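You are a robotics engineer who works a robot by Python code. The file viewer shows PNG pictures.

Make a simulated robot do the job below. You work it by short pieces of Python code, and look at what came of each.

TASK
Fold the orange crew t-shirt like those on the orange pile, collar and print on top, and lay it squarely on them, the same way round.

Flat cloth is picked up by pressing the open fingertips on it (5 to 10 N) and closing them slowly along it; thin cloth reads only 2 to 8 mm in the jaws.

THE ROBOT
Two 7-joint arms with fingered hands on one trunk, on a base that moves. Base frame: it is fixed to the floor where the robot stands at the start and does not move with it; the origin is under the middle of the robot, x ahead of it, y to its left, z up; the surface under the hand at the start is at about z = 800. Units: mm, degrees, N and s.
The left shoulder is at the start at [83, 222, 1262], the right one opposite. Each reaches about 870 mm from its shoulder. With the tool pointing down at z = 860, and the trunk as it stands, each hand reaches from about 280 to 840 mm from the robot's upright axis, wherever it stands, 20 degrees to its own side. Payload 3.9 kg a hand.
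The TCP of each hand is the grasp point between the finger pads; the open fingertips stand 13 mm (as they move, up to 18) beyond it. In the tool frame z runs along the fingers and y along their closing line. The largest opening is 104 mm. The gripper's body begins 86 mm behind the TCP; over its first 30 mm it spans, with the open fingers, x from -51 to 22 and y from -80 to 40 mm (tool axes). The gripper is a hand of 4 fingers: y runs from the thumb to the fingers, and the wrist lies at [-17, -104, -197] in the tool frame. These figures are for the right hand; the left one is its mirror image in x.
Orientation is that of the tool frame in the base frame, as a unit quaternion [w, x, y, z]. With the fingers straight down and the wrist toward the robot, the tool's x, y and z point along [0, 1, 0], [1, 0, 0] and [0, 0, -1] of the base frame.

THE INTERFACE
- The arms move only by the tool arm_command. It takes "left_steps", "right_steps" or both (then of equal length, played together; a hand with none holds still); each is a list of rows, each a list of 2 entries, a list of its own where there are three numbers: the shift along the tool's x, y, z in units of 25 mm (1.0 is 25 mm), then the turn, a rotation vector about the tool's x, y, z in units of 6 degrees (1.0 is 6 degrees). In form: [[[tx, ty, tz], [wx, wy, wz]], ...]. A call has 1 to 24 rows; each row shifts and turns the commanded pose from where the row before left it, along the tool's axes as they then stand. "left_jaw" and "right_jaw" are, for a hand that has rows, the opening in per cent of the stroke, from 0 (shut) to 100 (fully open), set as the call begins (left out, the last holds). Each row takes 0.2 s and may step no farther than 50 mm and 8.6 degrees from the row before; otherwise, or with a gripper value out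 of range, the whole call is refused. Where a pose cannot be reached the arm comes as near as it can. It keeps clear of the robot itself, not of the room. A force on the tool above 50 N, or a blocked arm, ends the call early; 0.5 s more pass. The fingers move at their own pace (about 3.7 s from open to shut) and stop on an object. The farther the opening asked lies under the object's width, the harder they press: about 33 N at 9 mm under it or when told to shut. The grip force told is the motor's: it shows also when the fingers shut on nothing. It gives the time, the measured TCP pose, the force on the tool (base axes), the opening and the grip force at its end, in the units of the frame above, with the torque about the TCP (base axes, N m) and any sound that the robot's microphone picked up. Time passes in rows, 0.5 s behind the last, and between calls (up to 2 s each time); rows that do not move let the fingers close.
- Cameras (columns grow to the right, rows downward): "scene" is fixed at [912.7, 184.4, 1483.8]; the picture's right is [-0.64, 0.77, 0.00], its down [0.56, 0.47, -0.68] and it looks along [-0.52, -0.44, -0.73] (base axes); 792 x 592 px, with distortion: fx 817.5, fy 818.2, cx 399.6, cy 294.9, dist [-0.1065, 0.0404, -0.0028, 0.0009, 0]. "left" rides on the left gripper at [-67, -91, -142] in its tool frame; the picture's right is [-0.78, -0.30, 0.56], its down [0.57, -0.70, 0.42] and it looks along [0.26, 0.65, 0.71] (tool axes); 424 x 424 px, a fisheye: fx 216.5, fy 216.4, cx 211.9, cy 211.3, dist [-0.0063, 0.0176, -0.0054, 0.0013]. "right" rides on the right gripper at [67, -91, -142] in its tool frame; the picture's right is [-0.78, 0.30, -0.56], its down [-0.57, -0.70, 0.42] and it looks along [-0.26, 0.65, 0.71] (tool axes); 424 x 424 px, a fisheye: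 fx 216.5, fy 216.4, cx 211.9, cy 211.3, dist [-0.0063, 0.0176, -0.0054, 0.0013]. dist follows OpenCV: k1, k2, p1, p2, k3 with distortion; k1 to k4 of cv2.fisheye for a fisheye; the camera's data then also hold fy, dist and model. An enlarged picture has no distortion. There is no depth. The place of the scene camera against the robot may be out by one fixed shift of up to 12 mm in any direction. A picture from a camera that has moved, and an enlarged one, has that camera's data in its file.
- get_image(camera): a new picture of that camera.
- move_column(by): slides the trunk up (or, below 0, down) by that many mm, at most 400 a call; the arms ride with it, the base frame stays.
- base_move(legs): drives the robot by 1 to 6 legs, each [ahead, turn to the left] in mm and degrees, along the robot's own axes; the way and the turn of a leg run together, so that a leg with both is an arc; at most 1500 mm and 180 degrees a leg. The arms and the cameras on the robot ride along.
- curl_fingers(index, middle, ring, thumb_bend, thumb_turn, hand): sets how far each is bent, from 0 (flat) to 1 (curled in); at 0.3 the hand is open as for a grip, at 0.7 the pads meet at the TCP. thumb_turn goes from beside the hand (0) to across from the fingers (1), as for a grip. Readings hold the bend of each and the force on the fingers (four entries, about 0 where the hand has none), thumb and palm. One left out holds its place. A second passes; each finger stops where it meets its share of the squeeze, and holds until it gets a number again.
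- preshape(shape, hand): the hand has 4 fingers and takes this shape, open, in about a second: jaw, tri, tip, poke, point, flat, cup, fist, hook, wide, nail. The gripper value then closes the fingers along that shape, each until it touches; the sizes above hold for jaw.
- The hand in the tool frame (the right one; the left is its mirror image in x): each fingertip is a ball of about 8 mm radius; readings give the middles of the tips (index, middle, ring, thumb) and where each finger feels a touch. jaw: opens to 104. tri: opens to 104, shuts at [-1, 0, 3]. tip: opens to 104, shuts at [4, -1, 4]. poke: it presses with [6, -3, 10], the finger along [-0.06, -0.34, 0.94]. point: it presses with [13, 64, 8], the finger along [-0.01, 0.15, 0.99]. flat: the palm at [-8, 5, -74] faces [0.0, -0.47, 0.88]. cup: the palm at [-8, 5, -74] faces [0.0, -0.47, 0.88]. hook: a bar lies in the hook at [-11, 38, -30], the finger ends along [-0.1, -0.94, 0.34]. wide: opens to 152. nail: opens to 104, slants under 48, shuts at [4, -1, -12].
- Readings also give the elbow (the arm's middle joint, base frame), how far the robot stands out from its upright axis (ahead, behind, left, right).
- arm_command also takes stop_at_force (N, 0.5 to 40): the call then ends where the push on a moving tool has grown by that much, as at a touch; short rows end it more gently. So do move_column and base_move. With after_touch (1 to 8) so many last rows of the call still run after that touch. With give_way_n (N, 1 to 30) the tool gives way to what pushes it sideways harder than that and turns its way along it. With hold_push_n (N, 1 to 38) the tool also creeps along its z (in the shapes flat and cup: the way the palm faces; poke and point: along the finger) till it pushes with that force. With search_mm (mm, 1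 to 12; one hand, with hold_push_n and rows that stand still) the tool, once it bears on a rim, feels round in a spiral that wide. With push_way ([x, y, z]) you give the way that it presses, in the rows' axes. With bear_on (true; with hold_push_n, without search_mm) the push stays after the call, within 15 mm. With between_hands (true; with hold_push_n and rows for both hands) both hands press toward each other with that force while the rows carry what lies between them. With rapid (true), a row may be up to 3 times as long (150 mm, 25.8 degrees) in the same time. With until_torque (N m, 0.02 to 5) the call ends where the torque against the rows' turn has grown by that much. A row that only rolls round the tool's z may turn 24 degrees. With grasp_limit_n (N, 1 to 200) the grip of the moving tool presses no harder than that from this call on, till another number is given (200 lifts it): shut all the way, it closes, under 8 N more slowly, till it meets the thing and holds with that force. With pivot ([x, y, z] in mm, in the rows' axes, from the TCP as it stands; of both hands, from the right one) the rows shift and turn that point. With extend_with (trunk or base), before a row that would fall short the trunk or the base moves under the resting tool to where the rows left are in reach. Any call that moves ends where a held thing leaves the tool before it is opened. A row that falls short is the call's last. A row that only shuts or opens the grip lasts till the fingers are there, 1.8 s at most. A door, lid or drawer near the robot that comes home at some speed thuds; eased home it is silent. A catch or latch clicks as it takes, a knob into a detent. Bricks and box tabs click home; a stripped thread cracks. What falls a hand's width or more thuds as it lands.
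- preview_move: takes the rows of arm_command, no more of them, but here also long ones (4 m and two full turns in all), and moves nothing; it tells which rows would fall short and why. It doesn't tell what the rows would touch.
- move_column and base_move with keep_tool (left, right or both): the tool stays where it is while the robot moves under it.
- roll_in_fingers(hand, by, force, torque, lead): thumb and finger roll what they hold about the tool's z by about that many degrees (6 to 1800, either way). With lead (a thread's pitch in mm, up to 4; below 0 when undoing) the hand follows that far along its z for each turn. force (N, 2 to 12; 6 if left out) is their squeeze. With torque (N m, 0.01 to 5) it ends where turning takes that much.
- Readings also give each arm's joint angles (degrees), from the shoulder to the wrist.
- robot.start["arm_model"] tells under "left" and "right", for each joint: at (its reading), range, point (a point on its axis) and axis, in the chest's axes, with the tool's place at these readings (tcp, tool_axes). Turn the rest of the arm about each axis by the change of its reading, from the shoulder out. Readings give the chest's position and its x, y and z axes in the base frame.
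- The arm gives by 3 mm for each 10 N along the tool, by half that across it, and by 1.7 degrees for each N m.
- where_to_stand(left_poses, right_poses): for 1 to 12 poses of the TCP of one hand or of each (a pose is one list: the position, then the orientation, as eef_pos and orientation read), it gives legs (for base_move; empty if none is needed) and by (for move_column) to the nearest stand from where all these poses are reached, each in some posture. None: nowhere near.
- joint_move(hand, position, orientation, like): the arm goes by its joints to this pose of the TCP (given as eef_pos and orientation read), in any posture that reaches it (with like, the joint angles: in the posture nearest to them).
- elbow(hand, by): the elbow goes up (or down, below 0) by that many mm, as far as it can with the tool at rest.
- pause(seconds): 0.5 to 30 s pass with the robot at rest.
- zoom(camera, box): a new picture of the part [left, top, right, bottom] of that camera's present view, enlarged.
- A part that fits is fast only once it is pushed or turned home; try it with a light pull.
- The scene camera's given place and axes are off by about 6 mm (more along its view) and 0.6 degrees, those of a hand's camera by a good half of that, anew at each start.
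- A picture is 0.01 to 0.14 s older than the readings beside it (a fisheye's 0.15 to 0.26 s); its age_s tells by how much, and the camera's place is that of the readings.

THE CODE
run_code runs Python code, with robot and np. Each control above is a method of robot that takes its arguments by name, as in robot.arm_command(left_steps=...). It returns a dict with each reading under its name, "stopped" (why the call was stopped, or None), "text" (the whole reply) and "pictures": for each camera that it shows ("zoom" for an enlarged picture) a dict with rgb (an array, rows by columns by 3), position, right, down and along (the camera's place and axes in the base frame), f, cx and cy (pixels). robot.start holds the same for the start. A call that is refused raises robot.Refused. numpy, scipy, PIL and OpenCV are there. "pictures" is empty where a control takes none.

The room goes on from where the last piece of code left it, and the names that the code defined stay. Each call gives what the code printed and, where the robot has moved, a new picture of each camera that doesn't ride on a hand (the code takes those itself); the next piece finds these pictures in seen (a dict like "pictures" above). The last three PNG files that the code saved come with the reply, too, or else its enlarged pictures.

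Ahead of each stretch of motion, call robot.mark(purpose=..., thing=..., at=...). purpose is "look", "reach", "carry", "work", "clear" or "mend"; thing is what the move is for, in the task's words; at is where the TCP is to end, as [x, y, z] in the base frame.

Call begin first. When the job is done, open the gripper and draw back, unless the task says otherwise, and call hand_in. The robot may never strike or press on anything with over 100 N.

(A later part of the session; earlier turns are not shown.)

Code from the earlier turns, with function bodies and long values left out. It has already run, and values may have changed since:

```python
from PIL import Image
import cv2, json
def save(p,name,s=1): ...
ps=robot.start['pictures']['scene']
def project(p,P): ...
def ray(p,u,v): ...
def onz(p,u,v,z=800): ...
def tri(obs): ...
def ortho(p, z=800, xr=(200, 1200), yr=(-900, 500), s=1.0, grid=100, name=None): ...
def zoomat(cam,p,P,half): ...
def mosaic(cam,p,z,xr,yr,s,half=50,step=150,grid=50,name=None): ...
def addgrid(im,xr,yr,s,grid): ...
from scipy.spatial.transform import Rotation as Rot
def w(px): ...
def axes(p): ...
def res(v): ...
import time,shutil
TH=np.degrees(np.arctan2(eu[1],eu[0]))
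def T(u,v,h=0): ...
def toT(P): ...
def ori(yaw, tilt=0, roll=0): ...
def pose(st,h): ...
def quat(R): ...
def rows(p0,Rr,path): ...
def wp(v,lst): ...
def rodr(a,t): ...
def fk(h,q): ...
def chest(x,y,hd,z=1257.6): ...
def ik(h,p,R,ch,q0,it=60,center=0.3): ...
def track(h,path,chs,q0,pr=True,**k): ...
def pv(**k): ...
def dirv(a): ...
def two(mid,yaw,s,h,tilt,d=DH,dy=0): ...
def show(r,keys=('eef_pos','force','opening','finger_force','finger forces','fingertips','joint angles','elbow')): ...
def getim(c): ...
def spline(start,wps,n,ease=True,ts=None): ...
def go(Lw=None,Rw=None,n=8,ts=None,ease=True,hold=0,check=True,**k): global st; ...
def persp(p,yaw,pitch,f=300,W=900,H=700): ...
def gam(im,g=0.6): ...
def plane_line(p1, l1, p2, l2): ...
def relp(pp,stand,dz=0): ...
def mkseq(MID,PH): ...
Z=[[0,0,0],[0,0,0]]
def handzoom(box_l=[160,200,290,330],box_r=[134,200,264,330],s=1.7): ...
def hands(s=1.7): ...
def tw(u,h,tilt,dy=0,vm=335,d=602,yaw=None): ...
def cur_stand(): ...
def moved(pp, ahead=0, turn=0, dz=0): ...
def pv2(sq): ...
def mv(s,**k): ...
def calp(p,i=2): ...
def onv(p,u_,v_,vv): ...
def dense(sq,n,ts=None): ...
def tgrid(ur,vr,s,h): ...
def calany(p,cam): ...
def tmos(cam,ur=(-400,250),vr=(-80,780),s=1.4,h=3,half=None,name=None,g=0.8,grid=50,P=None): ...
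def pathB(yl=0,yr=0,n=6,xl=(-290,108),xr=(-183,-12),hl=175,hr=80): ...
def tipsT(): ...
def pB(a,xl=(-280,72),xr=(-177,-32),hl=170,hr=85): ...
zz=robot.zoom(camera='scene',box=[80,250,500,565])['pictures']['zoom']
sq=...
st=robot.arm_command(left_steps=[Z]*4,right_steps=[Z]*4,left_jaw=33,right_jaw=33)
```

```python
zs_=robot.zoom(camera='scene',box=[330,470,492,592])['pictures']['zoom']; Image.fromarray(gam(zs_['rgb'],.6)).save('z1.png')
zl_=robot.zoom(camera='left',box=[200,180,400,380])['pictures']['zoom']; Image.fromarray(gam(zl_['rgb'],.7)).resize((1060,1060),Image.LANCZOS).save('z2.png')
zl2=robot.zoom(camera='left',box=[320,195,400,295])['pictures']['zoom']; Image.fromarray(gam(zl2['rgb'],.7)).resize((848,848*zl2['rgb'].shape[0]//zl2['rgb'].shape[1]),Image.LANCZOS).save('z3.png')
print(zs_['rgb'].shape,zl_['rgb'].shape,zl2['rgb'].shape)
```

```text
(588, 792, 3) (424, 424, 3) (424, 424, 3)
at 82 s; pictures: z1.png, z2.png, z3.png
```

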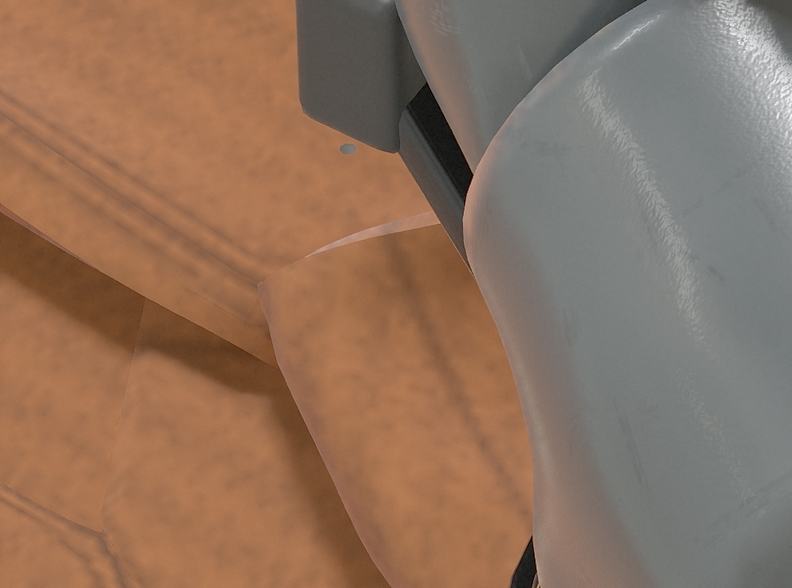

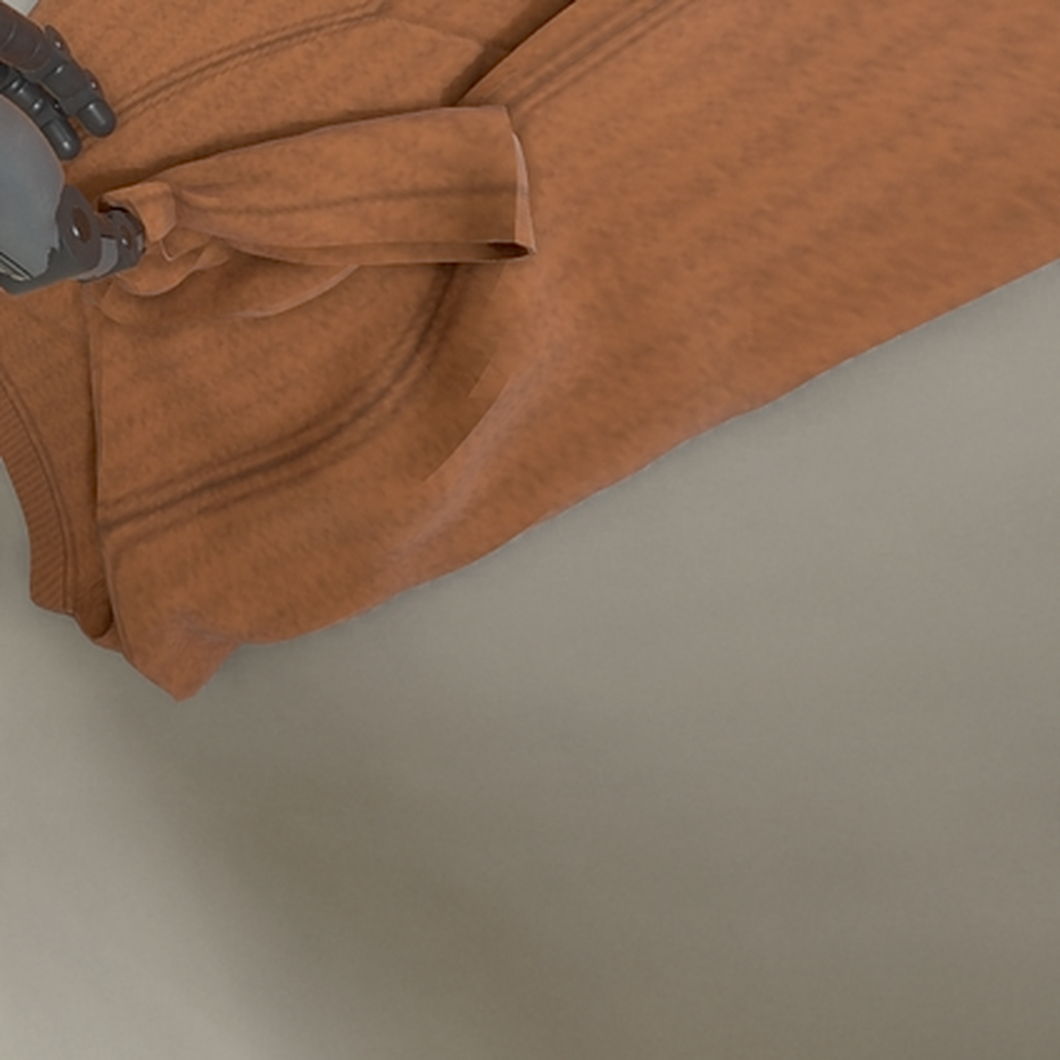

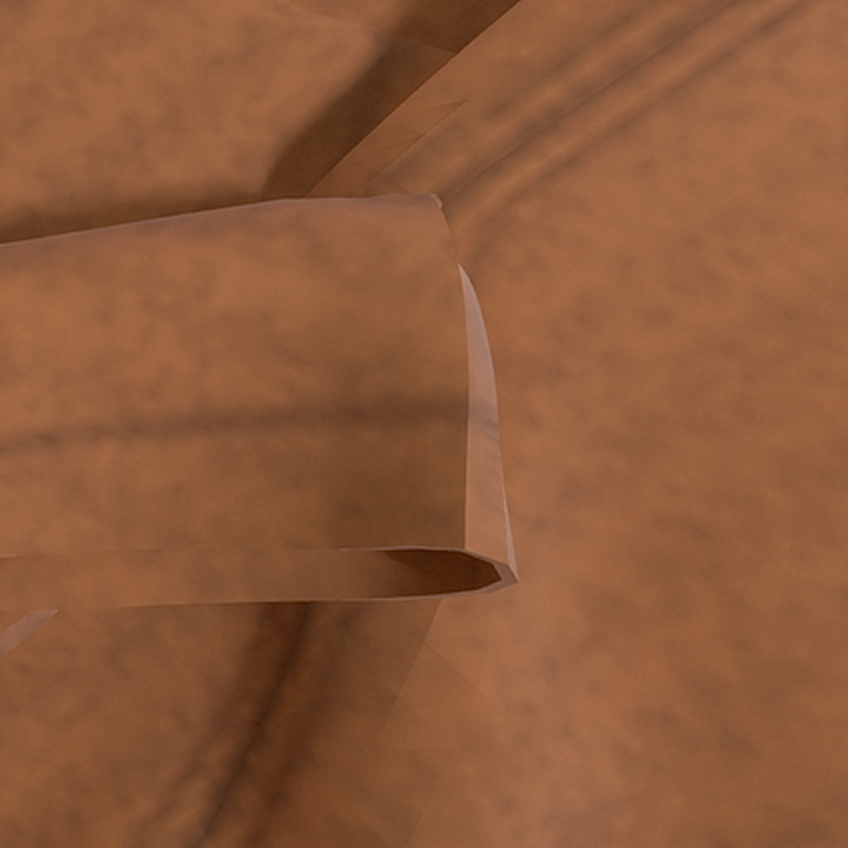

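```python
zsc=calp(zs_)
for nm,a,b in [('armpit',(259,286),(438,200)),('stitch',(390,236),(468,412)),('sleeve1 armpit',(103,535),None)]:
    if b: X,e=tri([(zsc,*a),(zl2,b[0]/2,b[1]/2)]); print(nm,toT(X),np.round(e,1))
X,e=tri([(zsc,103,535),(zl_,383/2.5,10/2.5)]); print('sleeve1 armpit',toT(X),e)
for hh in (20,30,40,50):
    print(hh,'corner',toT(onz(zl2,515/2,578/2,800+hh)),'tip',toT(onz(zl_,135/2.5,195/2.5,800+hh)),'mid edge',toT(onz(zl_,330/2.5,245/2.5,800+hh)),'ridge',toT(onz(zl_,330/2.5,128/2.5,800+hh)))
```

```text
armpit [  6.4 414.9  37. ] [2.9 2.9]
stitch [-15.7 428.2  29.9] [3.2 3.2]
sleeve1 armpit [ 49.5 406.6   6.5] [np.float64(4.618896947750728), np.float64(4.618896947750757)]
20 corner [-33.6 434.   20. ] tip [ 60.9 519.3  20. ] mid edge [  2.5 476.8  20. ] ridge [ 31.3 447.5  20. ]
30 corner [-29.3 435.6  30. ] tip [ 60.  516.2  30. ] mid edge [  4.9 476.   30. ] ridge [ 32.1 448.3  30. ]
40 corner [-25.  437.1  40. ] tip [ 59.1 513.1  40. ] mid edge [  7.2 475.2  40. ] ridge [ 32.8 449.2  40. ]
50 corner [-20.7 438.7  50. ] tip [ 58.3 510.   50. ] mid edge [  9.5 474.4  50. ] ridge [ 33.6 450.   50. ]
at 82 s; pictures: none, as the robot has not moved
```

```python
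rng=np.random.default_rng(0)
def chT(u,v_,hd,z): 
    p=T(u,v_); return chest(p[0],p[1],hd+TH,z)
def segd(a,b,c,d):
    t=np.linspace(0,1,9)[:,None]; A=a+(b-a)*t; B=c+(d-c)*t
    return np.min(np.linalg.norm(A[:,None]-B[None],axis=2))
def bestik(h,pp,ch,seeds=None):
    seeds=seeds or [[40,45,-50,90,30,-55,45],[60,20,-70,70,40,-70,60],[20,70,-30,100,50,-40,10]]
    best=None
    for s0 in seeds:
        q,e,el,mg=ik(h,pp[0],pp[1],ch,s0,it=35)
        sc_=min(mg,(q[3]-20)*0.6)-e
        if best is None or sc_>best[0]: best=(sc_,q,el)
    return best
t0=time.time()
for (au,av) in [(-531,251),(-470,330),(-440,300),(-470,400)]:
  for opt in 'FN':
    ul,ur=(128,-65) if opt=='F' else (-65,128)
    line=[]
    for vv,yl,yr in [(30,-80,80),(665,-50,70)]:
        res_=[]
        for hd in (-45,-30,-15,0,15,30,45):
            ch=chT(au,av,hd,1120)
            a=bestik('left',(T(ul,vv,25),ori(TH+yl)),ch,[[40,45,-50,90,30,-55,45]]);b=bestik('right',(T(ur,vv,25),ori(TH+yr)),ch,[[40,45,-50,90,30,-55,45]])
            res_.append(int(min(a[0],b[0])))
        line.append(res_)
    print(au,av,opt,line)
print(time.time()-t0)
```

```text
-531 251 F [[31, 37, 23, -49, -970, -594, -349], [-560, -472, -344, -80, -1, -1513, -1430]]
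-531 251 N [[-487, -387, 0, 28, 20, -20, -259], [-565, -422, -356, -377, -168, -14, 26]]
-470 330 F [[39, 38, 24, -66, -323, -413, -616], [-354, -210, 2, 20, 35, 20, -28]]
-470 330 N [[-465, -76, 24, 27, 9, -136, -304], [-683, -566, -136, -111, 18, 30, 45]]
-440 300 F [[32, 30, 17, 10, -239, -377, -601], [-384, -250, -45, 15, 31, 26, -22]]
-440 300 N [[-82, 16, 31, 32, 16, 0, -201], [-623, -391, -321, -56, 17, 27, 42]]
-470 400 F [[33, 28, -11, -371, -168, -483, -576], [-211, -5, 16, 32, 33, 20, -47]]
-470 400 N [[-128, -58, 16, 13, -121, -314, -432], [-610, -420, -75, 3, 12, 24, 35]]
1.7785255908966064
at 82 s; pictures: none, as the robot has not moved
```

```python
def score(h,pp,ch): return bestik(h,pp,ch,[[40,45,-50,90,30,-55,45]])[0]
out=[]
for au in (-480,-450,-430):
 for av in (300,340,380):
  for hd in (-20,-10,0):
   for z in (1130,1200):
    ch=chT(au,av,hd,z); s=[]
    s.append(score('left',(T(128,35,20),ori(TH-80)),ch)); s.append(score('right',(T(-65,35,20),ori(TH+80)),ch))
    s.append(score('left',(T(128,350,290),ori(TH-75)),ch)); s.append(score('right',(T(-65,350,290),ori(TH+80)),ch))
    s.append(score('left',(T(128,660,35),ori(TH-65)),ch)); s.append(score('right',(T(-65,660,35),ori(TH+80,10)),ch))
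    out.append((min(s),au,av,hd,z,np.round(s)))
out.sort(key=lambda t:-t[0])
for o in out[:12]: print(o)
```

```text
(np.float64(16.193509272750873), -450, 340, -10, 1130, array([21., 21., 37., 16., 45., 17.]))
(np.float64(14.262774767244164), -430, 380, -20, 1130, array([29., 29., 26., 18., 21., 14.]))
(np.float64(13.611892526769822), -450, 380, -20, 1130, array([25., 33., 31., 22., 20., 14.]))
(np.float64(12.406871844465995), -430, 340, -10, 1130, array([25., 18., 32., 12., 41., 17.]))
(np.float64(12.081854836813413), -480, 380, -20, 1130, array([18., 39., 38., 29., 39., 12.]))
(np.float64(11.999547984616433), -450, 340, -10, 1200, array([13., 27., 33., 12., 44., 13.]))
(np.float64(11.374709562734113), -450, 300, 0, 1130, array([15., 12., 37., 11., 41., 21.]))
(np.float64(10.972929475230794), -430, 380, -20, 1200, array([23., 35., 22., 14., 24., 11.]))
(np.float64(10.252747883547437), -480, 340, -10, 1130, array([10., 27., 38., 22., 43., 16.]))
(np.float64(10.070256095111061), -430, 380, -10, 1130, array([16., 23., 34., 10., 36., 24.]))
(np.float64(10.052847981239559), -430, 300, -10, 1130, array([32., 13., 31., 16., 46., 10.]))
(np.float64(9.915411356010797), -450, 380, -20, 1200, array([18., 39., 27., 18., 39., 10.]))
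at 82 s; pictures: none, as the robot has not moved
```

```python
def to_stand(pp,new,z):
    # pose that, from the present stand, has the same place relative to the chest as pp has from stand new=(x,y,heading)
    c,hd=cur_stand(); Rz=Rot.from_euler('z',hd-new[2],degrees=True)
    return (c+Rz.apply(pp[0]-np.array([new[0],new[1],z])),Rz*pp[1])
def pC(a,v0=35,v1=660,H=280):
    c=(1-np.cos(a))/2; vv=v0+(v1-v0)*c; h=20+15*c+H*np.sin(a)
    return ((T(128,vv,h),ori(TH-80+15*c)),(T(-65,vv,h),ori(TH+80)))
hov=((T(128,35,130),ori(TH-80)),(T(-65,35,130),ori(TH+80)))
up=((pose(st,'left')[0]+[0,0,120],ori(TH-15,-10)),(pose(st,'right')[0]+[0,0,120],ori(TH+10,-10)))
for (au,av,hd,z) in [(-455,345,-11,1150),(-470,370,-17,1150),(-450,380,-20,1130),(-480,345,-10,1150)]:
    sx=T(au,av); new=(sx[0],sx[1],hd+TH)
    tt=lambda s:(to_stand(s[0],new,z),to_stand(s[1],new,z))
    sq=dense([up,tt(hov)],8)+[tt(pC(a)) for a in np.radians(np.arange(0,181,15))]
    print((au,av,hd,z),[t[:170] for t in pv2(sq)])
```

```text
(-455, 345, -11, 1150) ['every row is in reach']
(-470, 370, -17, 1150) ["right hand would fall short: row 21 (row 21: the arm would meet the robot's body; short by 24.0 mm and 0.0 degrees; no clear posture reaches the last pose from here; it d"]
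(-450, 380, -20, 1130) ["right hand would fall short: row 21 (row 21: the arm would meet the robot's body; short by 23.0 mm and 0.0 degrees; no clear posture reaches the last pose from here; it d"]
(-480, 345, -10, 1150) ['every row is in reach']
at 82 s; pictures: scene
```

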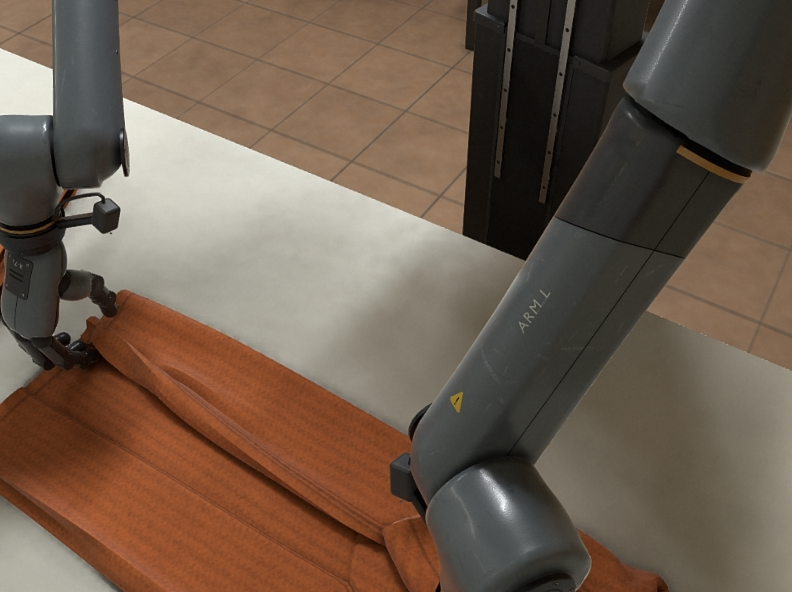

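```python
NEW=(*T(-473,342)[:2],-10+TH); ZC=1150
tt=lambda s:(to_stand(s[0],NEW,ZC),to_stand(s[1],NEW,ZC))
hv=tt(hov); print([toT(x[0]) for x in hv])
print('trunk bottom',[ (uu,toT(onz(calp(ps),545,22,zz))) for uu,zz in enumerate((1000,1050,1100))])
robot.mark(purpose='reach',thing='orange crew t-shirt, hem corners',at=list(map(float,T(128,35,20))))
up=((pose(st,'left')[0]+T(10,0,110)-T(0,0,0),ori(TH-15,-15)),(pose(st,'right')[0]+T(5,0,110)-T(0,0,0),ori(TH+8,-15)))
go([up[0],hv[0]],[up[1],hv[1]],n=24,ts=[0,.2,1])
show(st); print([l for l in st['text'].split('\n') if 'leant' in l]); print(toT(st['left_elbow']))
pl13,pr13=hands(); tmos('scene',name='a.png'); tmos('right',name='b.png',h=10,half=45)
```

```text
[array([ 58.4, -78.1, 387.7]), array([-134.4,  -70.9,  387.7])]
trunk bottom [(0, array([-568.5,  278. ,  200. ])), (1, array([-481.2,  312.3,  250. ])), (2, array([-393.9,  346.5,  300. ]))]
Traceback (most recent call last):
  File "code52", line 8, in <module>
    go([up[0],hv[0]],[up[1],hv[1]],n=24,ts=[0,.2,1])
    ~~^^^^^^^^^^^^^^^^^^^^^^^^^^^^^^^^^^^^^^^^^^^^^^
  File "code13", line 25, in go
    st=robot.arm_command(**a,**k); return st
Refused: row 16 steps farther than a row can; nothing moved
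at 82 s; pictures: scene
```

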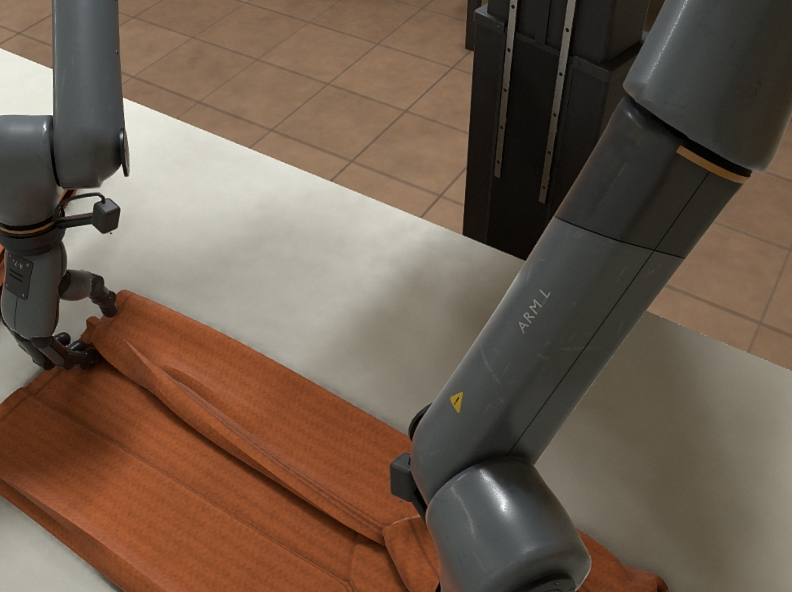

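```python
def plan(Lw,Rw,ts=None,speed=32,turn=6.0,nmin=3,ease=True):
    hs=[(h,w_) for h,w_ in (('left',Lw),('right',Rw)) if w_ is not None]
    if ts is None:
        ds=[np.linalg.norm(np.diff(np.array([pose(st,h)[0]]+[x[0] for x in w_]),axis=0),axis=1) for h,w_ in hs]
        ts=np.r_[0,np.cumsum(np.max(ds,axis=0)+1e-3)]
    N=400; fine={h:[pose(st,h)]+spline(pose(st,h),w_,N,False,ts) for h,w_ in hs}
    cost=np.zeros(N)
    for h in fine:
        P=np.array([x[0] for x in fine[h]]); Rr=Rot.concatenate([x[1] for x in fine[h]])
        cost=np.maximum(cost,np.maximum(np.linalg.norm(np.diff(P,axis=0),axis=1)/speed,np.degrees((Rr[:-1].inv()*Rr[1:]).magnitude())/turn))
    cum=np.r_[0,np.cumsum(cost+1e-9)]; a=0.15 if ease else 1e-6; vm=1/(1-a)
    n=max(nmin,int(np.ceil(cum[-1]*vm))); x=np.arange(1,n+1)/n
    x=np.where(x<a,vm*x*x/(2*a),np.where(x>1-a,1-vm*(1-x)**2/(2*a),vm*(x-a/2))); x[-1]=1
    idx=np.clip(np.round(np.interp(x*cum[-1],cum,np.arange(N+1))).astype(int),0,N)
    return {h+'_steps':rows(*fine[h][0],[fine[h][i] for i in idx]) for h in fine}
def go2(Lw=None,Rw=None,ts=None,speed=32,turn=6.0,hold=0,nmin=3,ease=True,**k):
    global st
    a=plan(Lw,Rw,ts,speed,turn,nmin,ease)
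    for h in a: a[h]+= [Z]*hold
    n=len(next(iter(a.values())))
    if n>24: raise RuntimeError('rows %d'%n)
    t=pv(**a)
    if t!=['every row is in reach']: print(t); raise RuntimeError('short')
    st=robot.arm_command(**a,**k)
    print('rows',n,'stopped',st['stopped'],[l for l in st['text'].split('\n') if 'leant' in l or 'sound' in l or 'short' in l])
    return st
midL=(T(90,300,230),ori(TH-45,-5)); midR=(T(-75,-15,220),ori(TH+45,-5))
go2([up[0],midL],[up[1],midR],speed=38,hold=1)
show(st,('eef_pos','joint angles','elbow'))
pl13,pr13=hands(); tmos('scene',name='a.png'); tmos('right',name='b.png',h=10,half=45)
```

```text
rows 14 stopped None []
t 85.0 stopped None
  left {'eef_pos': [774.5, -153.2, 1029.2], 'joint angles': [82.9, 63.2, -115.6, 102.2, 54.9, -19.9, 50.5], 'elbow': [502.0, 99.0, 1443.1]}
  right {'eef_pos': [655.2, -487.1, 1020.0], 'joint angles': [51.1, 72.5, -79.1, 117.2, 67.2, -34.4, 4.3], 'elbow': [369.1, -769.0, 1371.0]}
  [166.5, -287.9, 1407.6] [166.7, -287.7, -3.9]
at 85 s; pictures: scene, h.png, a.png, b.png
```

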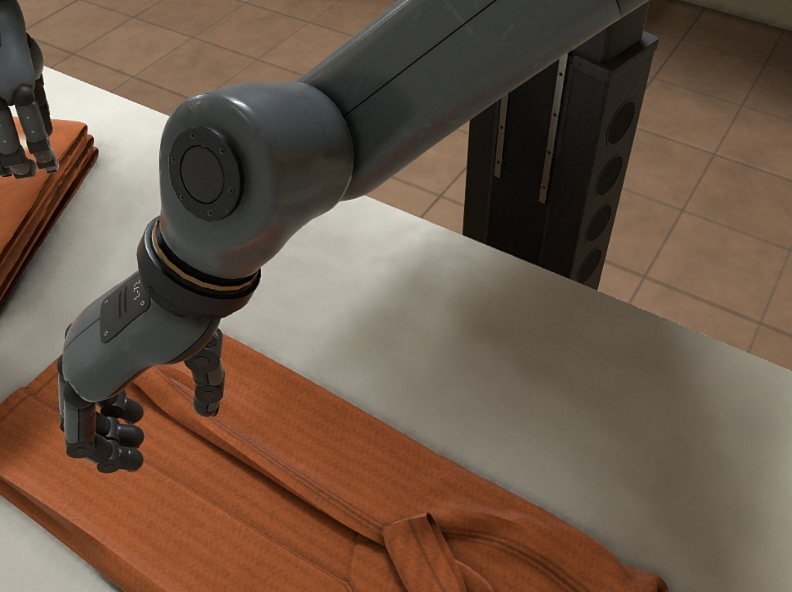

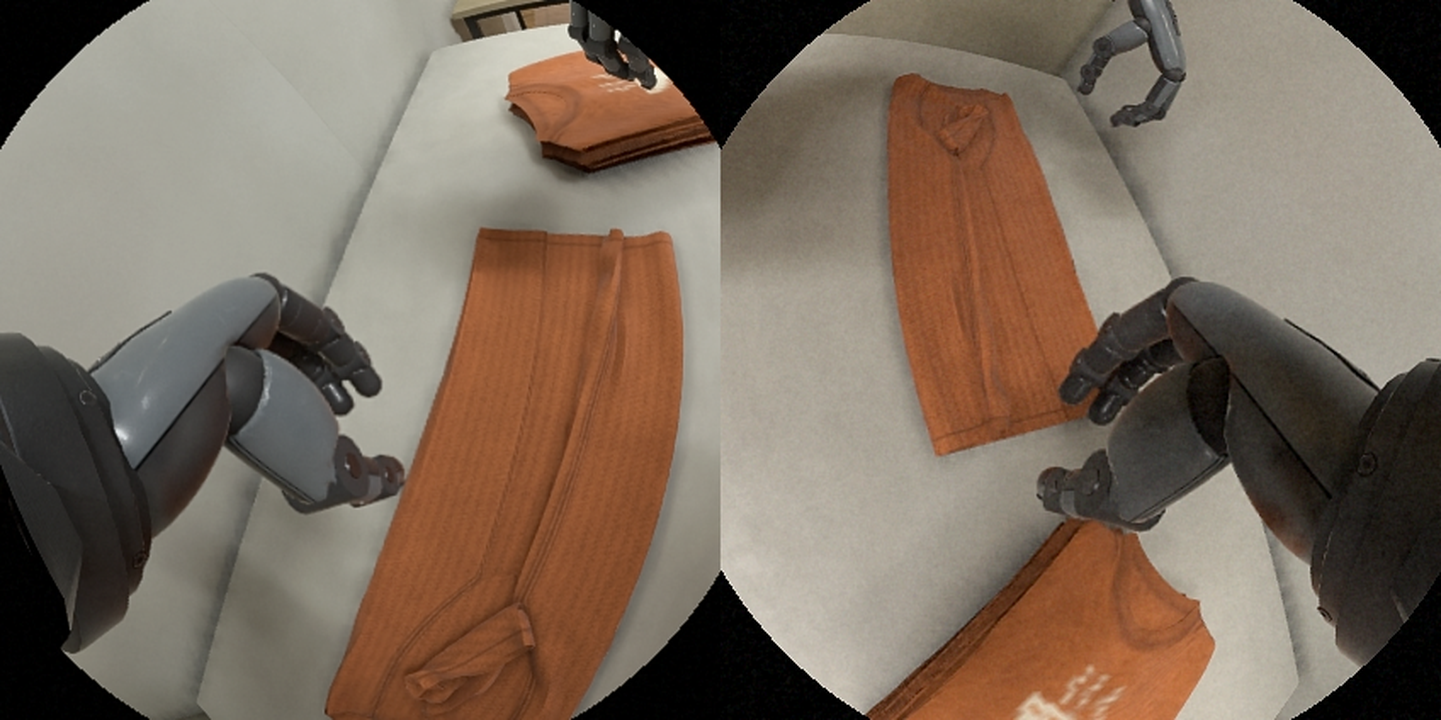

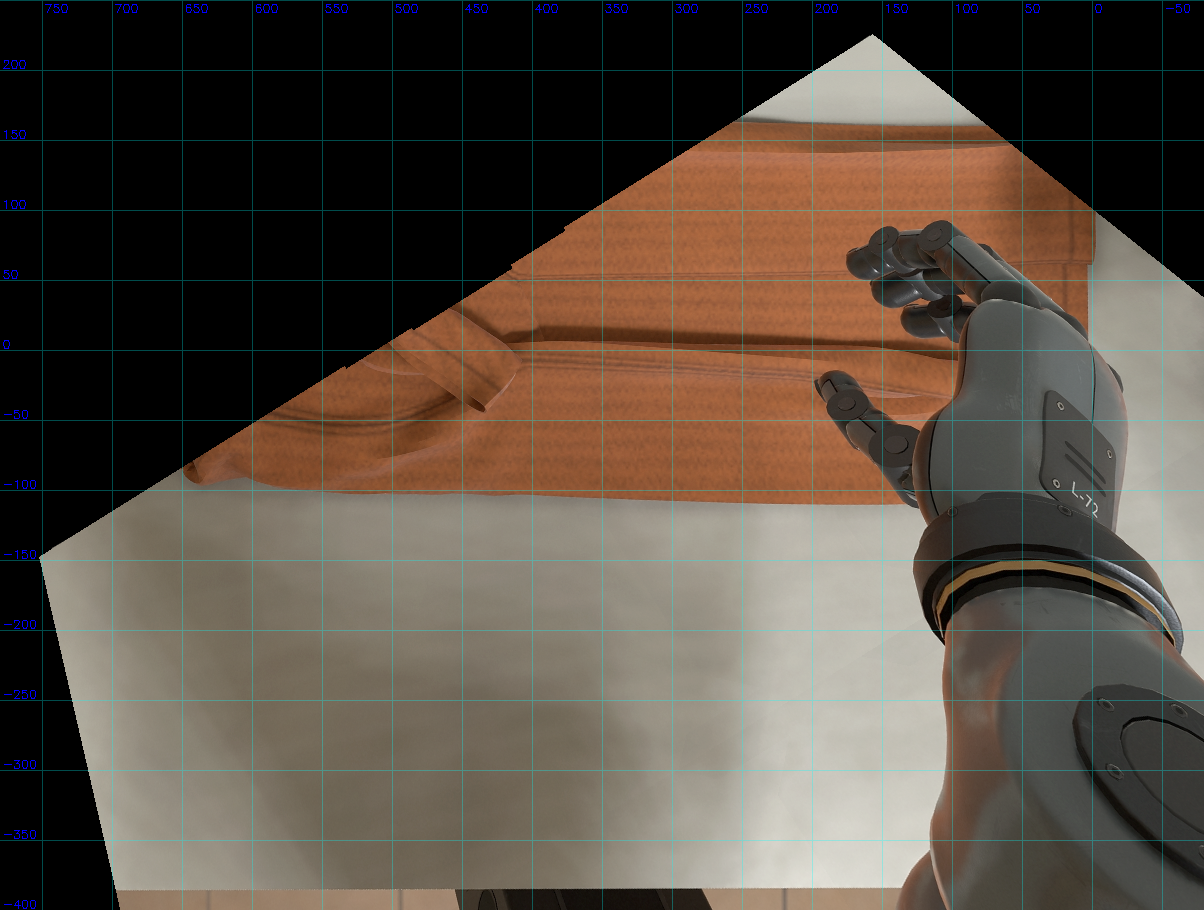

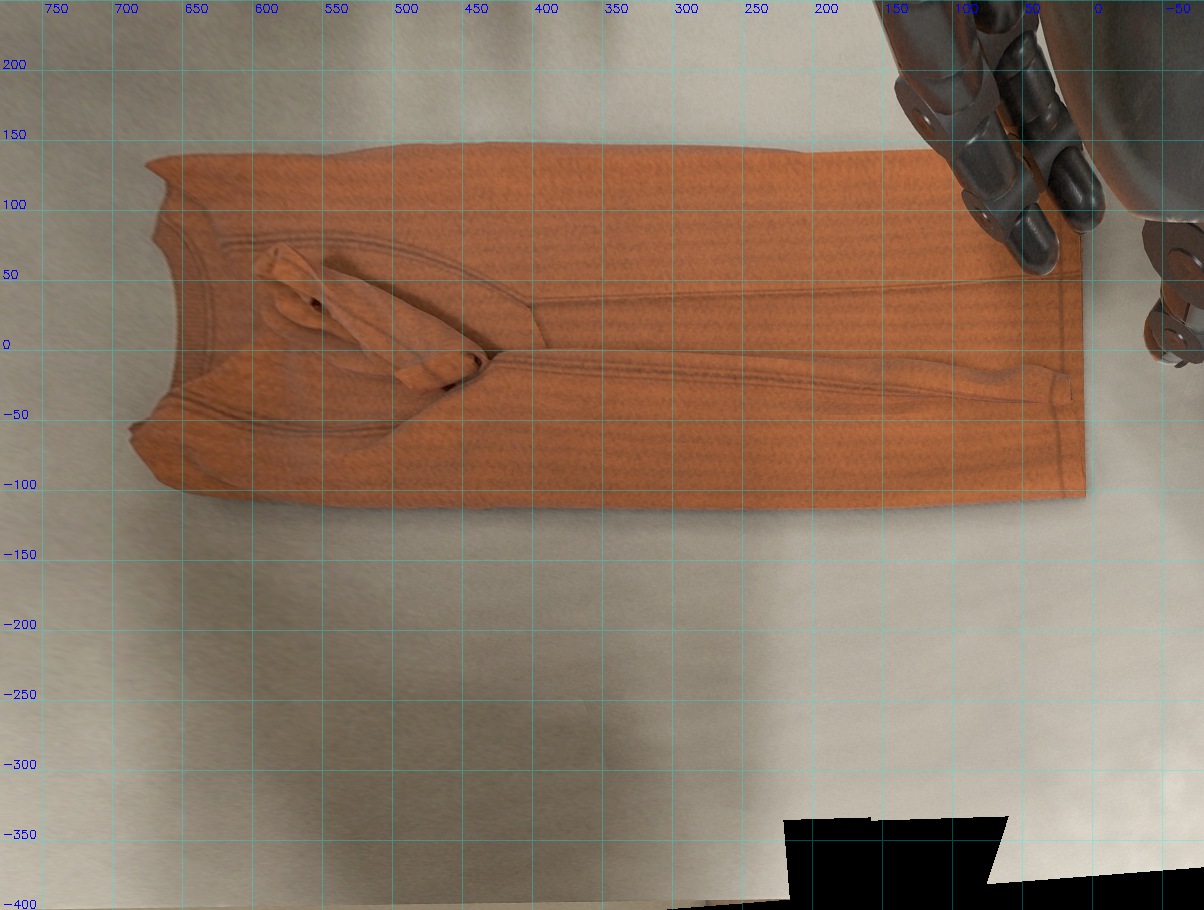

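```python
pl13=tmos('left',name='a.png',h=10,half=45)
zl_=robot.zoom(camera='left',box=[220,315,340,424])['pictures']['zoom']; Image.fromarray(gam(zl_['rgb'],.7)).resize((848,2*zl_['rgb'].shape[0]),Image.LANCZOS).save('z2.png')
zr_=robot.zoom(camera='right',box=[95,35,185,125])['pictures']['zoom']; Image.fromarray(gam(zr_['rgb'],.7)).resize((848,2*zr_['rgb'].shape[0]),Image.LANCZOS).save('z3.png')
```

```text
at 85 s; pictures: a.png, z2.png, z3.png
```

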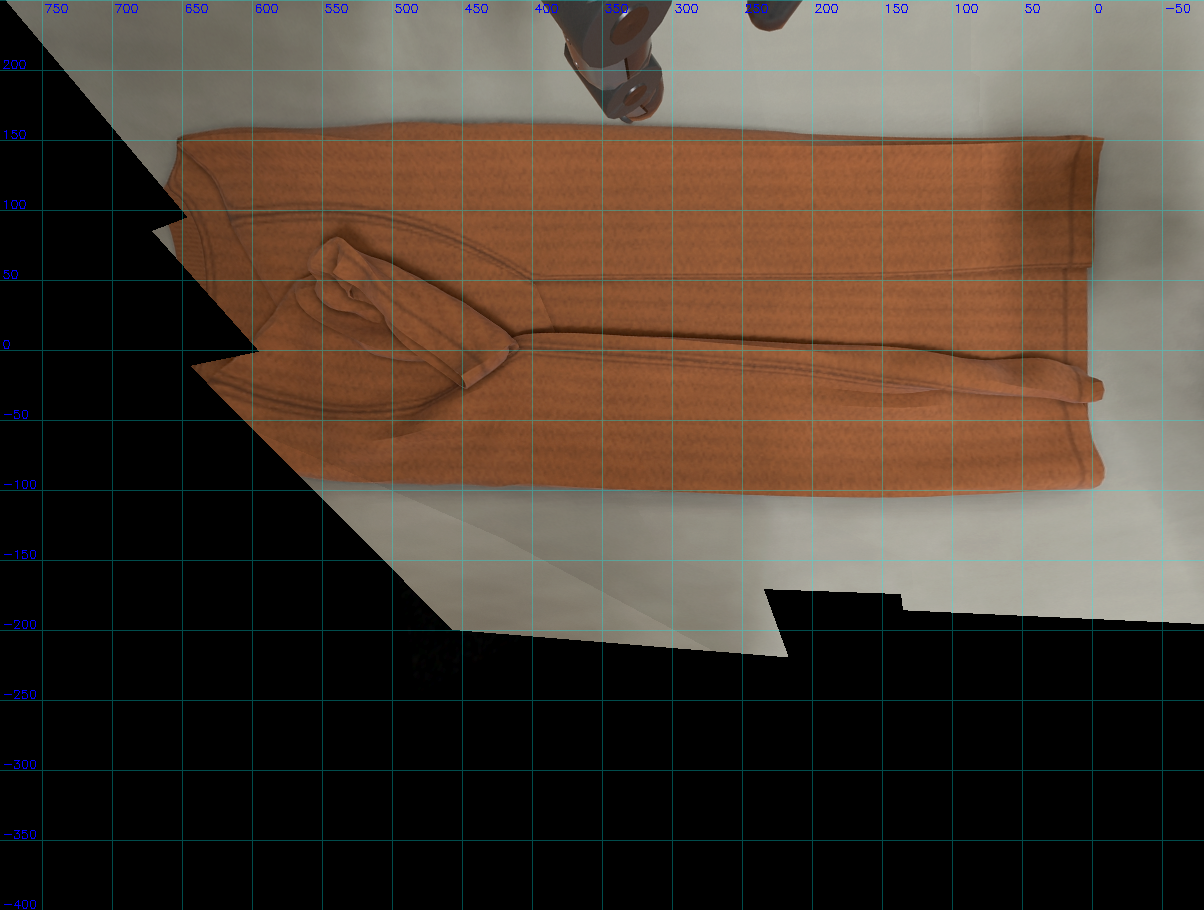

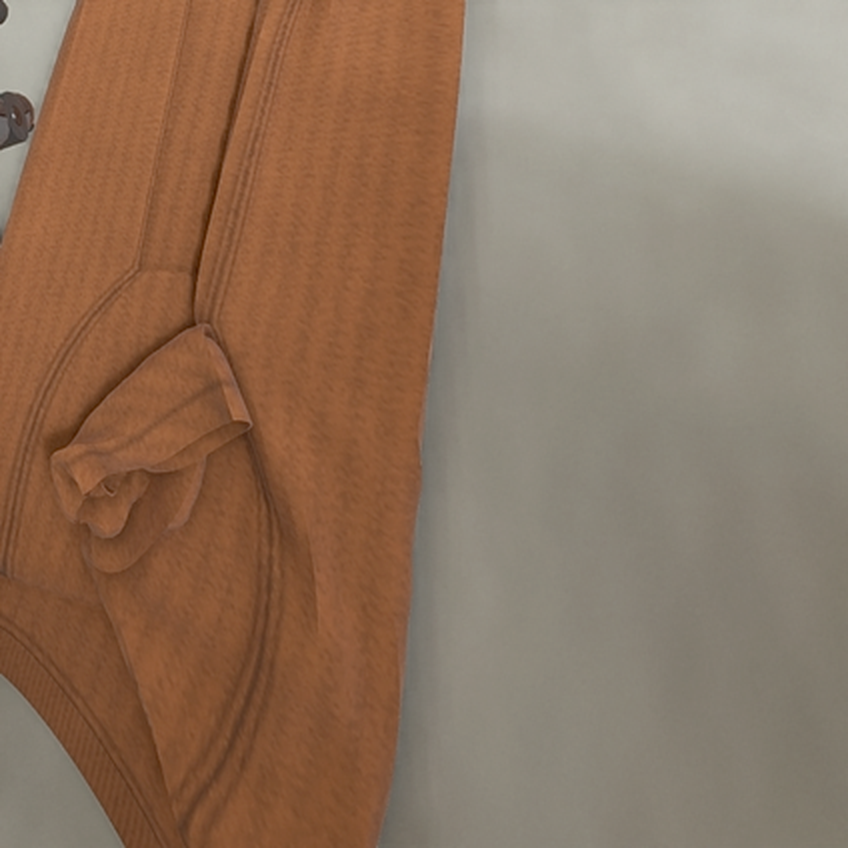

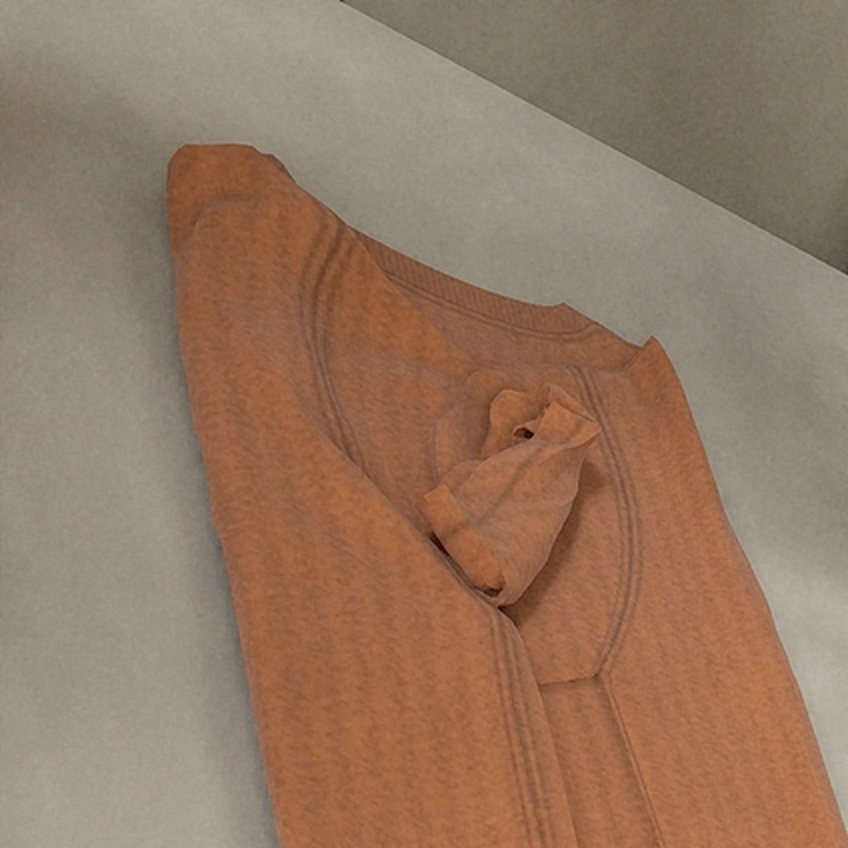

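```python
for nm,a,b in [('cuff corner',(251,428),(424,495)),('cuff corner2',(234,421),(447,487)),('tip',(51,458),(598,431)),('armpit2',(205,323),(500,607)),('armpit1',(138,268),(602,676)),('sl1 corner',(190,272),(540,684)),('hole',(108,487),(525,434))]:
    X,e=tri([(zl_,a[0]/2,a[1]/2),(zr_,b[0]/2,b[1]/2)]); print(nm,toT(X),np.round(e,1))
zs_=robot.zoom(camera='scene',box=[330,470,492,592])['pictures']['zoom']; Image.fromarray(gam(zs_['rgb'],.6)).save('z1.png')
```

```text
cuff corner [-32.7 441.6  39.3] [7.2 7.2]
cuff corner2 [-24.9 440.8  46.1] [7.4 7.4]
tip [ 64.7 526.   37.5] [9.6 9.6]
armpit2 [ -4.3 410.1  23. ] [8.4 8.4]
armpit1 [ 43.5 403.    7.8] [7.7 7.7]
sl1 corner [ 10.9 389.    7.8] [7.3 7.3]
hole [ 31.2 523.4  25.4] [8.9 8.9]
at 85 s; pictures: z1.png
```

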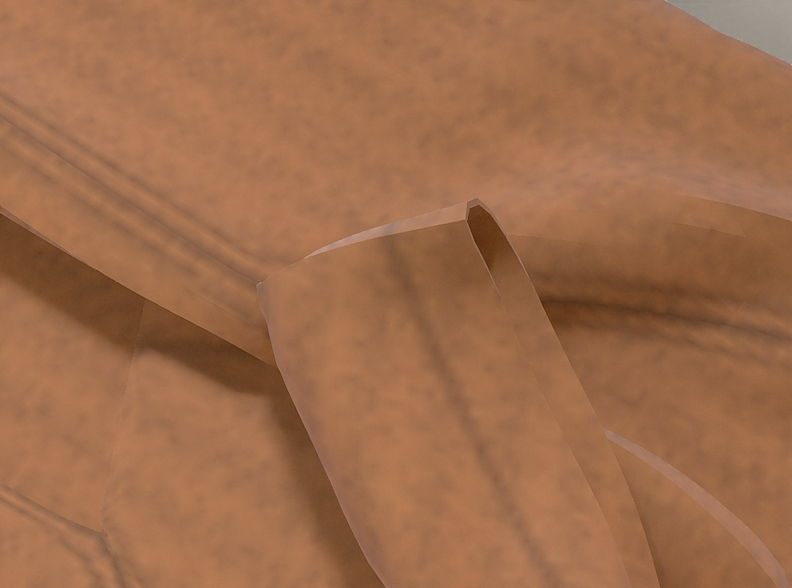

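```python
zsc=calp(zs_)
for nm,obs in [('corner LL',[(zl2,515/2,578/2),(zl_,251/2,428/2)]),('corner LLS',[(zl2,515/2,578/2),(zl_,251/2,428/2),(zsc,473,200)]),
               ('armpit LL',[(zl2,438/2,200/2),(zl_,205/2,323/2)]),('armpit LLS',[(zl2,438/2,200/2),(zl_,205/2,323/2),(zsc,259,286)])]:
    X,e=tri(obs); print(nm,toT(X),np.round(e,1))
# flap height by plane sweep between scene and left views
scc=calp(getim('scene'))
def patch(p,u,v_,h,r=18):
    P=tgrid((u-r,u+r),(v_-r,v_+r),1.0,h); w_=project(p,P).astype(np.float32)
    g=cv2.remap(cv2.cvtColor(p['rgb'],cv2.COLOR_RGB2GRAY).astype(np.float32),w_[...,0],w_[...,1],cv2.INTER_LINEAR)
    g=g-cv2.GaussianBlur(g,(0,0),5); return g/np.linalg.norm(g)
X,e=tri([(zl_,262/2,480/2),(zsc,600,312)]); print('armhole seam',toT(X),e)
```

```text
corner LL [-25.6 437.5  39.9] [0.7 0.7]
corner LLS [-27.1 439.3  36.7] [2.8 0.8 3.1]
armpit LL [  2.9 407.1  21.9] [0.5 0.5]
armpit LLS [  1.7 409.   19.7] [2.4 2.3 4.3]
armhole seam [-34.2 468.3  11.7] [np.float64(1.3168263552078725), np.float64(1.316826355207923)]
at 85 s; pictures: none, as the robot has not moved
```

```python
Rk=ori(TH-28,18); thb=np.array([0.3,-39.5,3.0])
def tp(u,v_,h): return (T(u,v_,h)-Rk.apply(thb),Rk)
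robot.mark(purpose='mend',thing='orange crew t-shirt, smooth the turned-back sleeve cuff',at=list(map(float,tp(70,402,25)[0])))
go2([tp(-50,440,110),tp(-56,459,46),tp(-46,454,32)],None,speed=32,left_jaw=60)
tipsT()
go2([tp(-22,443,31),tp(8,430,38),tp(45,412,29),tp(72,401,25),tp(95,385,70)],None,speed=15,hold=1)
tipsT()
pl14,pr14=hands()
zr2=robot.zoom(camera='right',box=[95,35,185,125])['pictures']['zoom']; Image.fromarray(gam(zr2['rgb'],.7)).resize((848,2*zr2['rgb'].shape[0]),Image.LANCZOS).save('z3.png')
```

```text
rows 11 stopped None []
left [array([ 14.9, 410.9,  53.9]), array([ 24.8, 429. ,  55.1]), array([ 34.6, 448.8,  58.9]), array([-46.9, 455.1,  30.6])]
right [array([-63.7,   9.1, 214. ]), array([-49.5,  -4.9, 214.1]), array([-35.2, -19. , 217.9]), array([-93.4, -33.4, 220.5])]
rows 16 stopped None []
left [array([157. , 340.6,  93. ]), array([166.9, 358.7,  94.2]), array([176.8, 378.4,  98. ]), array([ 95.3, 384.9,  69.7])]
right [array([-63.2,   8.9, 213.7]), array([-49. ,  -5. , 213.8]), array([-34.7, -19.2, 217.6]), array([-92.9, -33.5, 220.2])]
at 91 s; pictures: scene, h.png, z3.png
```

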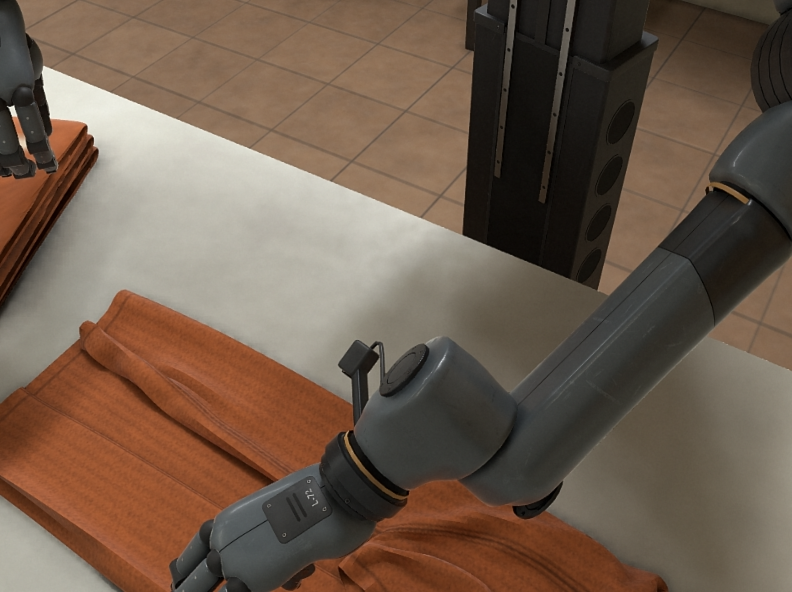

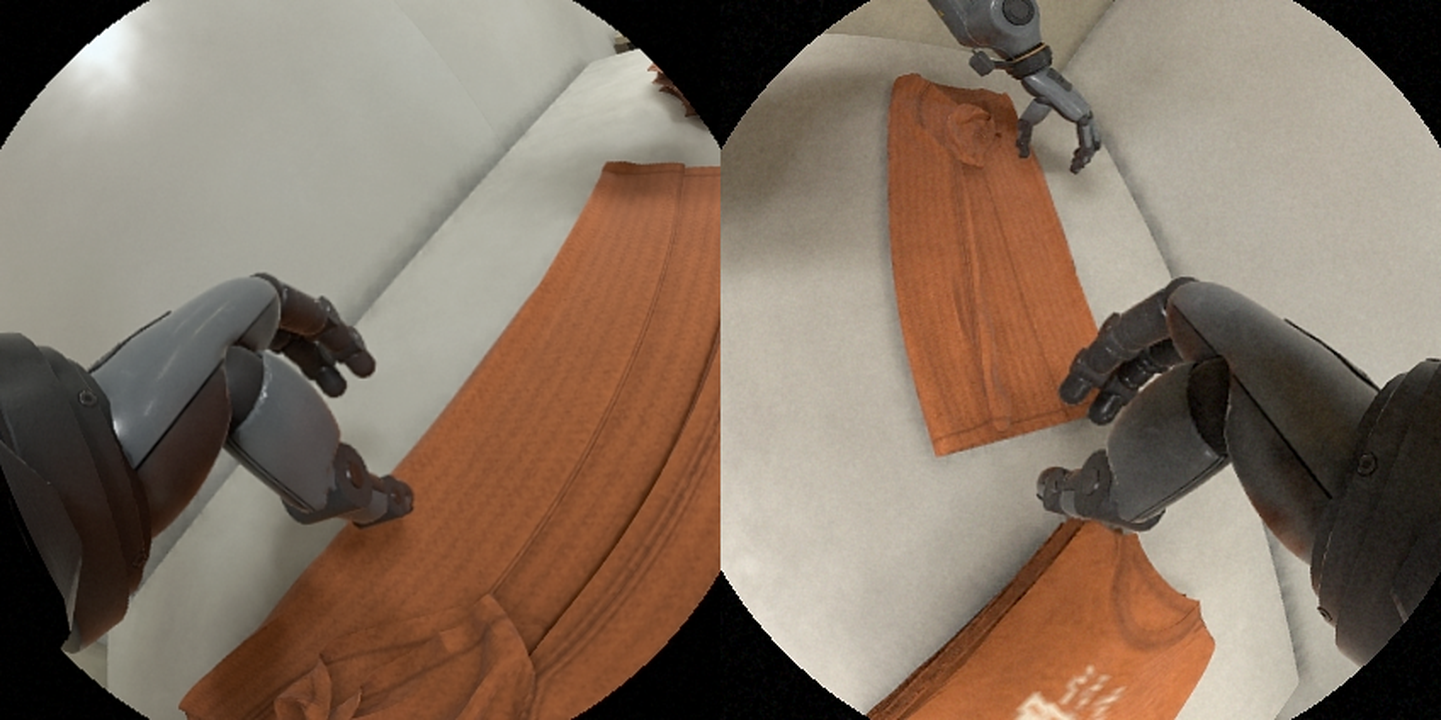

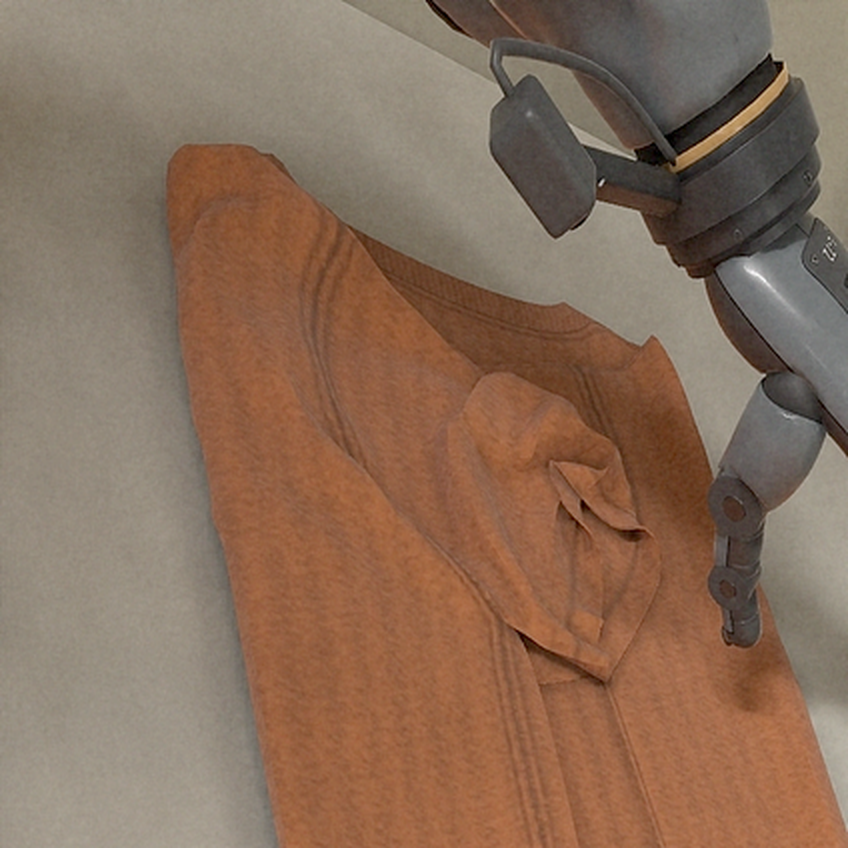

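```python
robot.mark(purpose='reach',thing='orange crew t-shirt, hem corners',at=list(map(float,T(128,35,20))))
st=robot.move_column(by=-250,keep_tool='both')
show(st,('eef_pos','joint angles','elbow')); print(toT(st['left_elbow']),[l for l in st['text'].split('\n') if 'leant' in l])
ZC=st['chest position'][2]
hov=((T(128,35,150),ori(TH-80)),(T(-65,35,150),ori(TH+80)))
hv=tt(hov); print([toT(x[0]) for x in hv])
sq=dense([hv],8)+[tt(pC(a)) for a in np.radians(np.arange(0,181,15))]
print(pv2(sq))
```

```text
t 91.8 stopped None
  left {'eef_pos': [803.0, -80.7, 885.5], 'joint angles': [22.6, 48.2, -52.9, 63.9, -78.3, -0.1, 139.7], 'elbow': [389.1, 110.8, 1215.0]}
  right {'eef_pos': [655.8, -487.1, 1020.4], 'joint angles': [51.9, 73.4, -78.6, 118.3, 68.3, -35.2, 4.3], 'elbow': [368.1, -771.0, 1368.0]}
  [166.8, -288.0, 1398.5] [166.7, -287.7, -3.9]
[-254.5  614.8  415. ] []
[array([ 58.7, -78. , 150. ]), array([-134.2,  -70.8,  150. ])]
['left hand would fall short: row 7, 8, 9, 10, 11 (row 7: the arm is stretched; short by 5.0 mm and 1.0 degrees; another posture of the arm reaches the last pose; with extend_with the robot looks for a place from which the rows are in reach)', "right hand would fall short: row 20, 21 (row 20: the arm would meet the robot's body; short by 49.0 mm and 0.0 degrees; the last pose is in reach with the trunk moved by -350.0 mm; with extend_with the robot looks for a place from which the rows are in reach)"]
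at 92 s; pictures: scene
```

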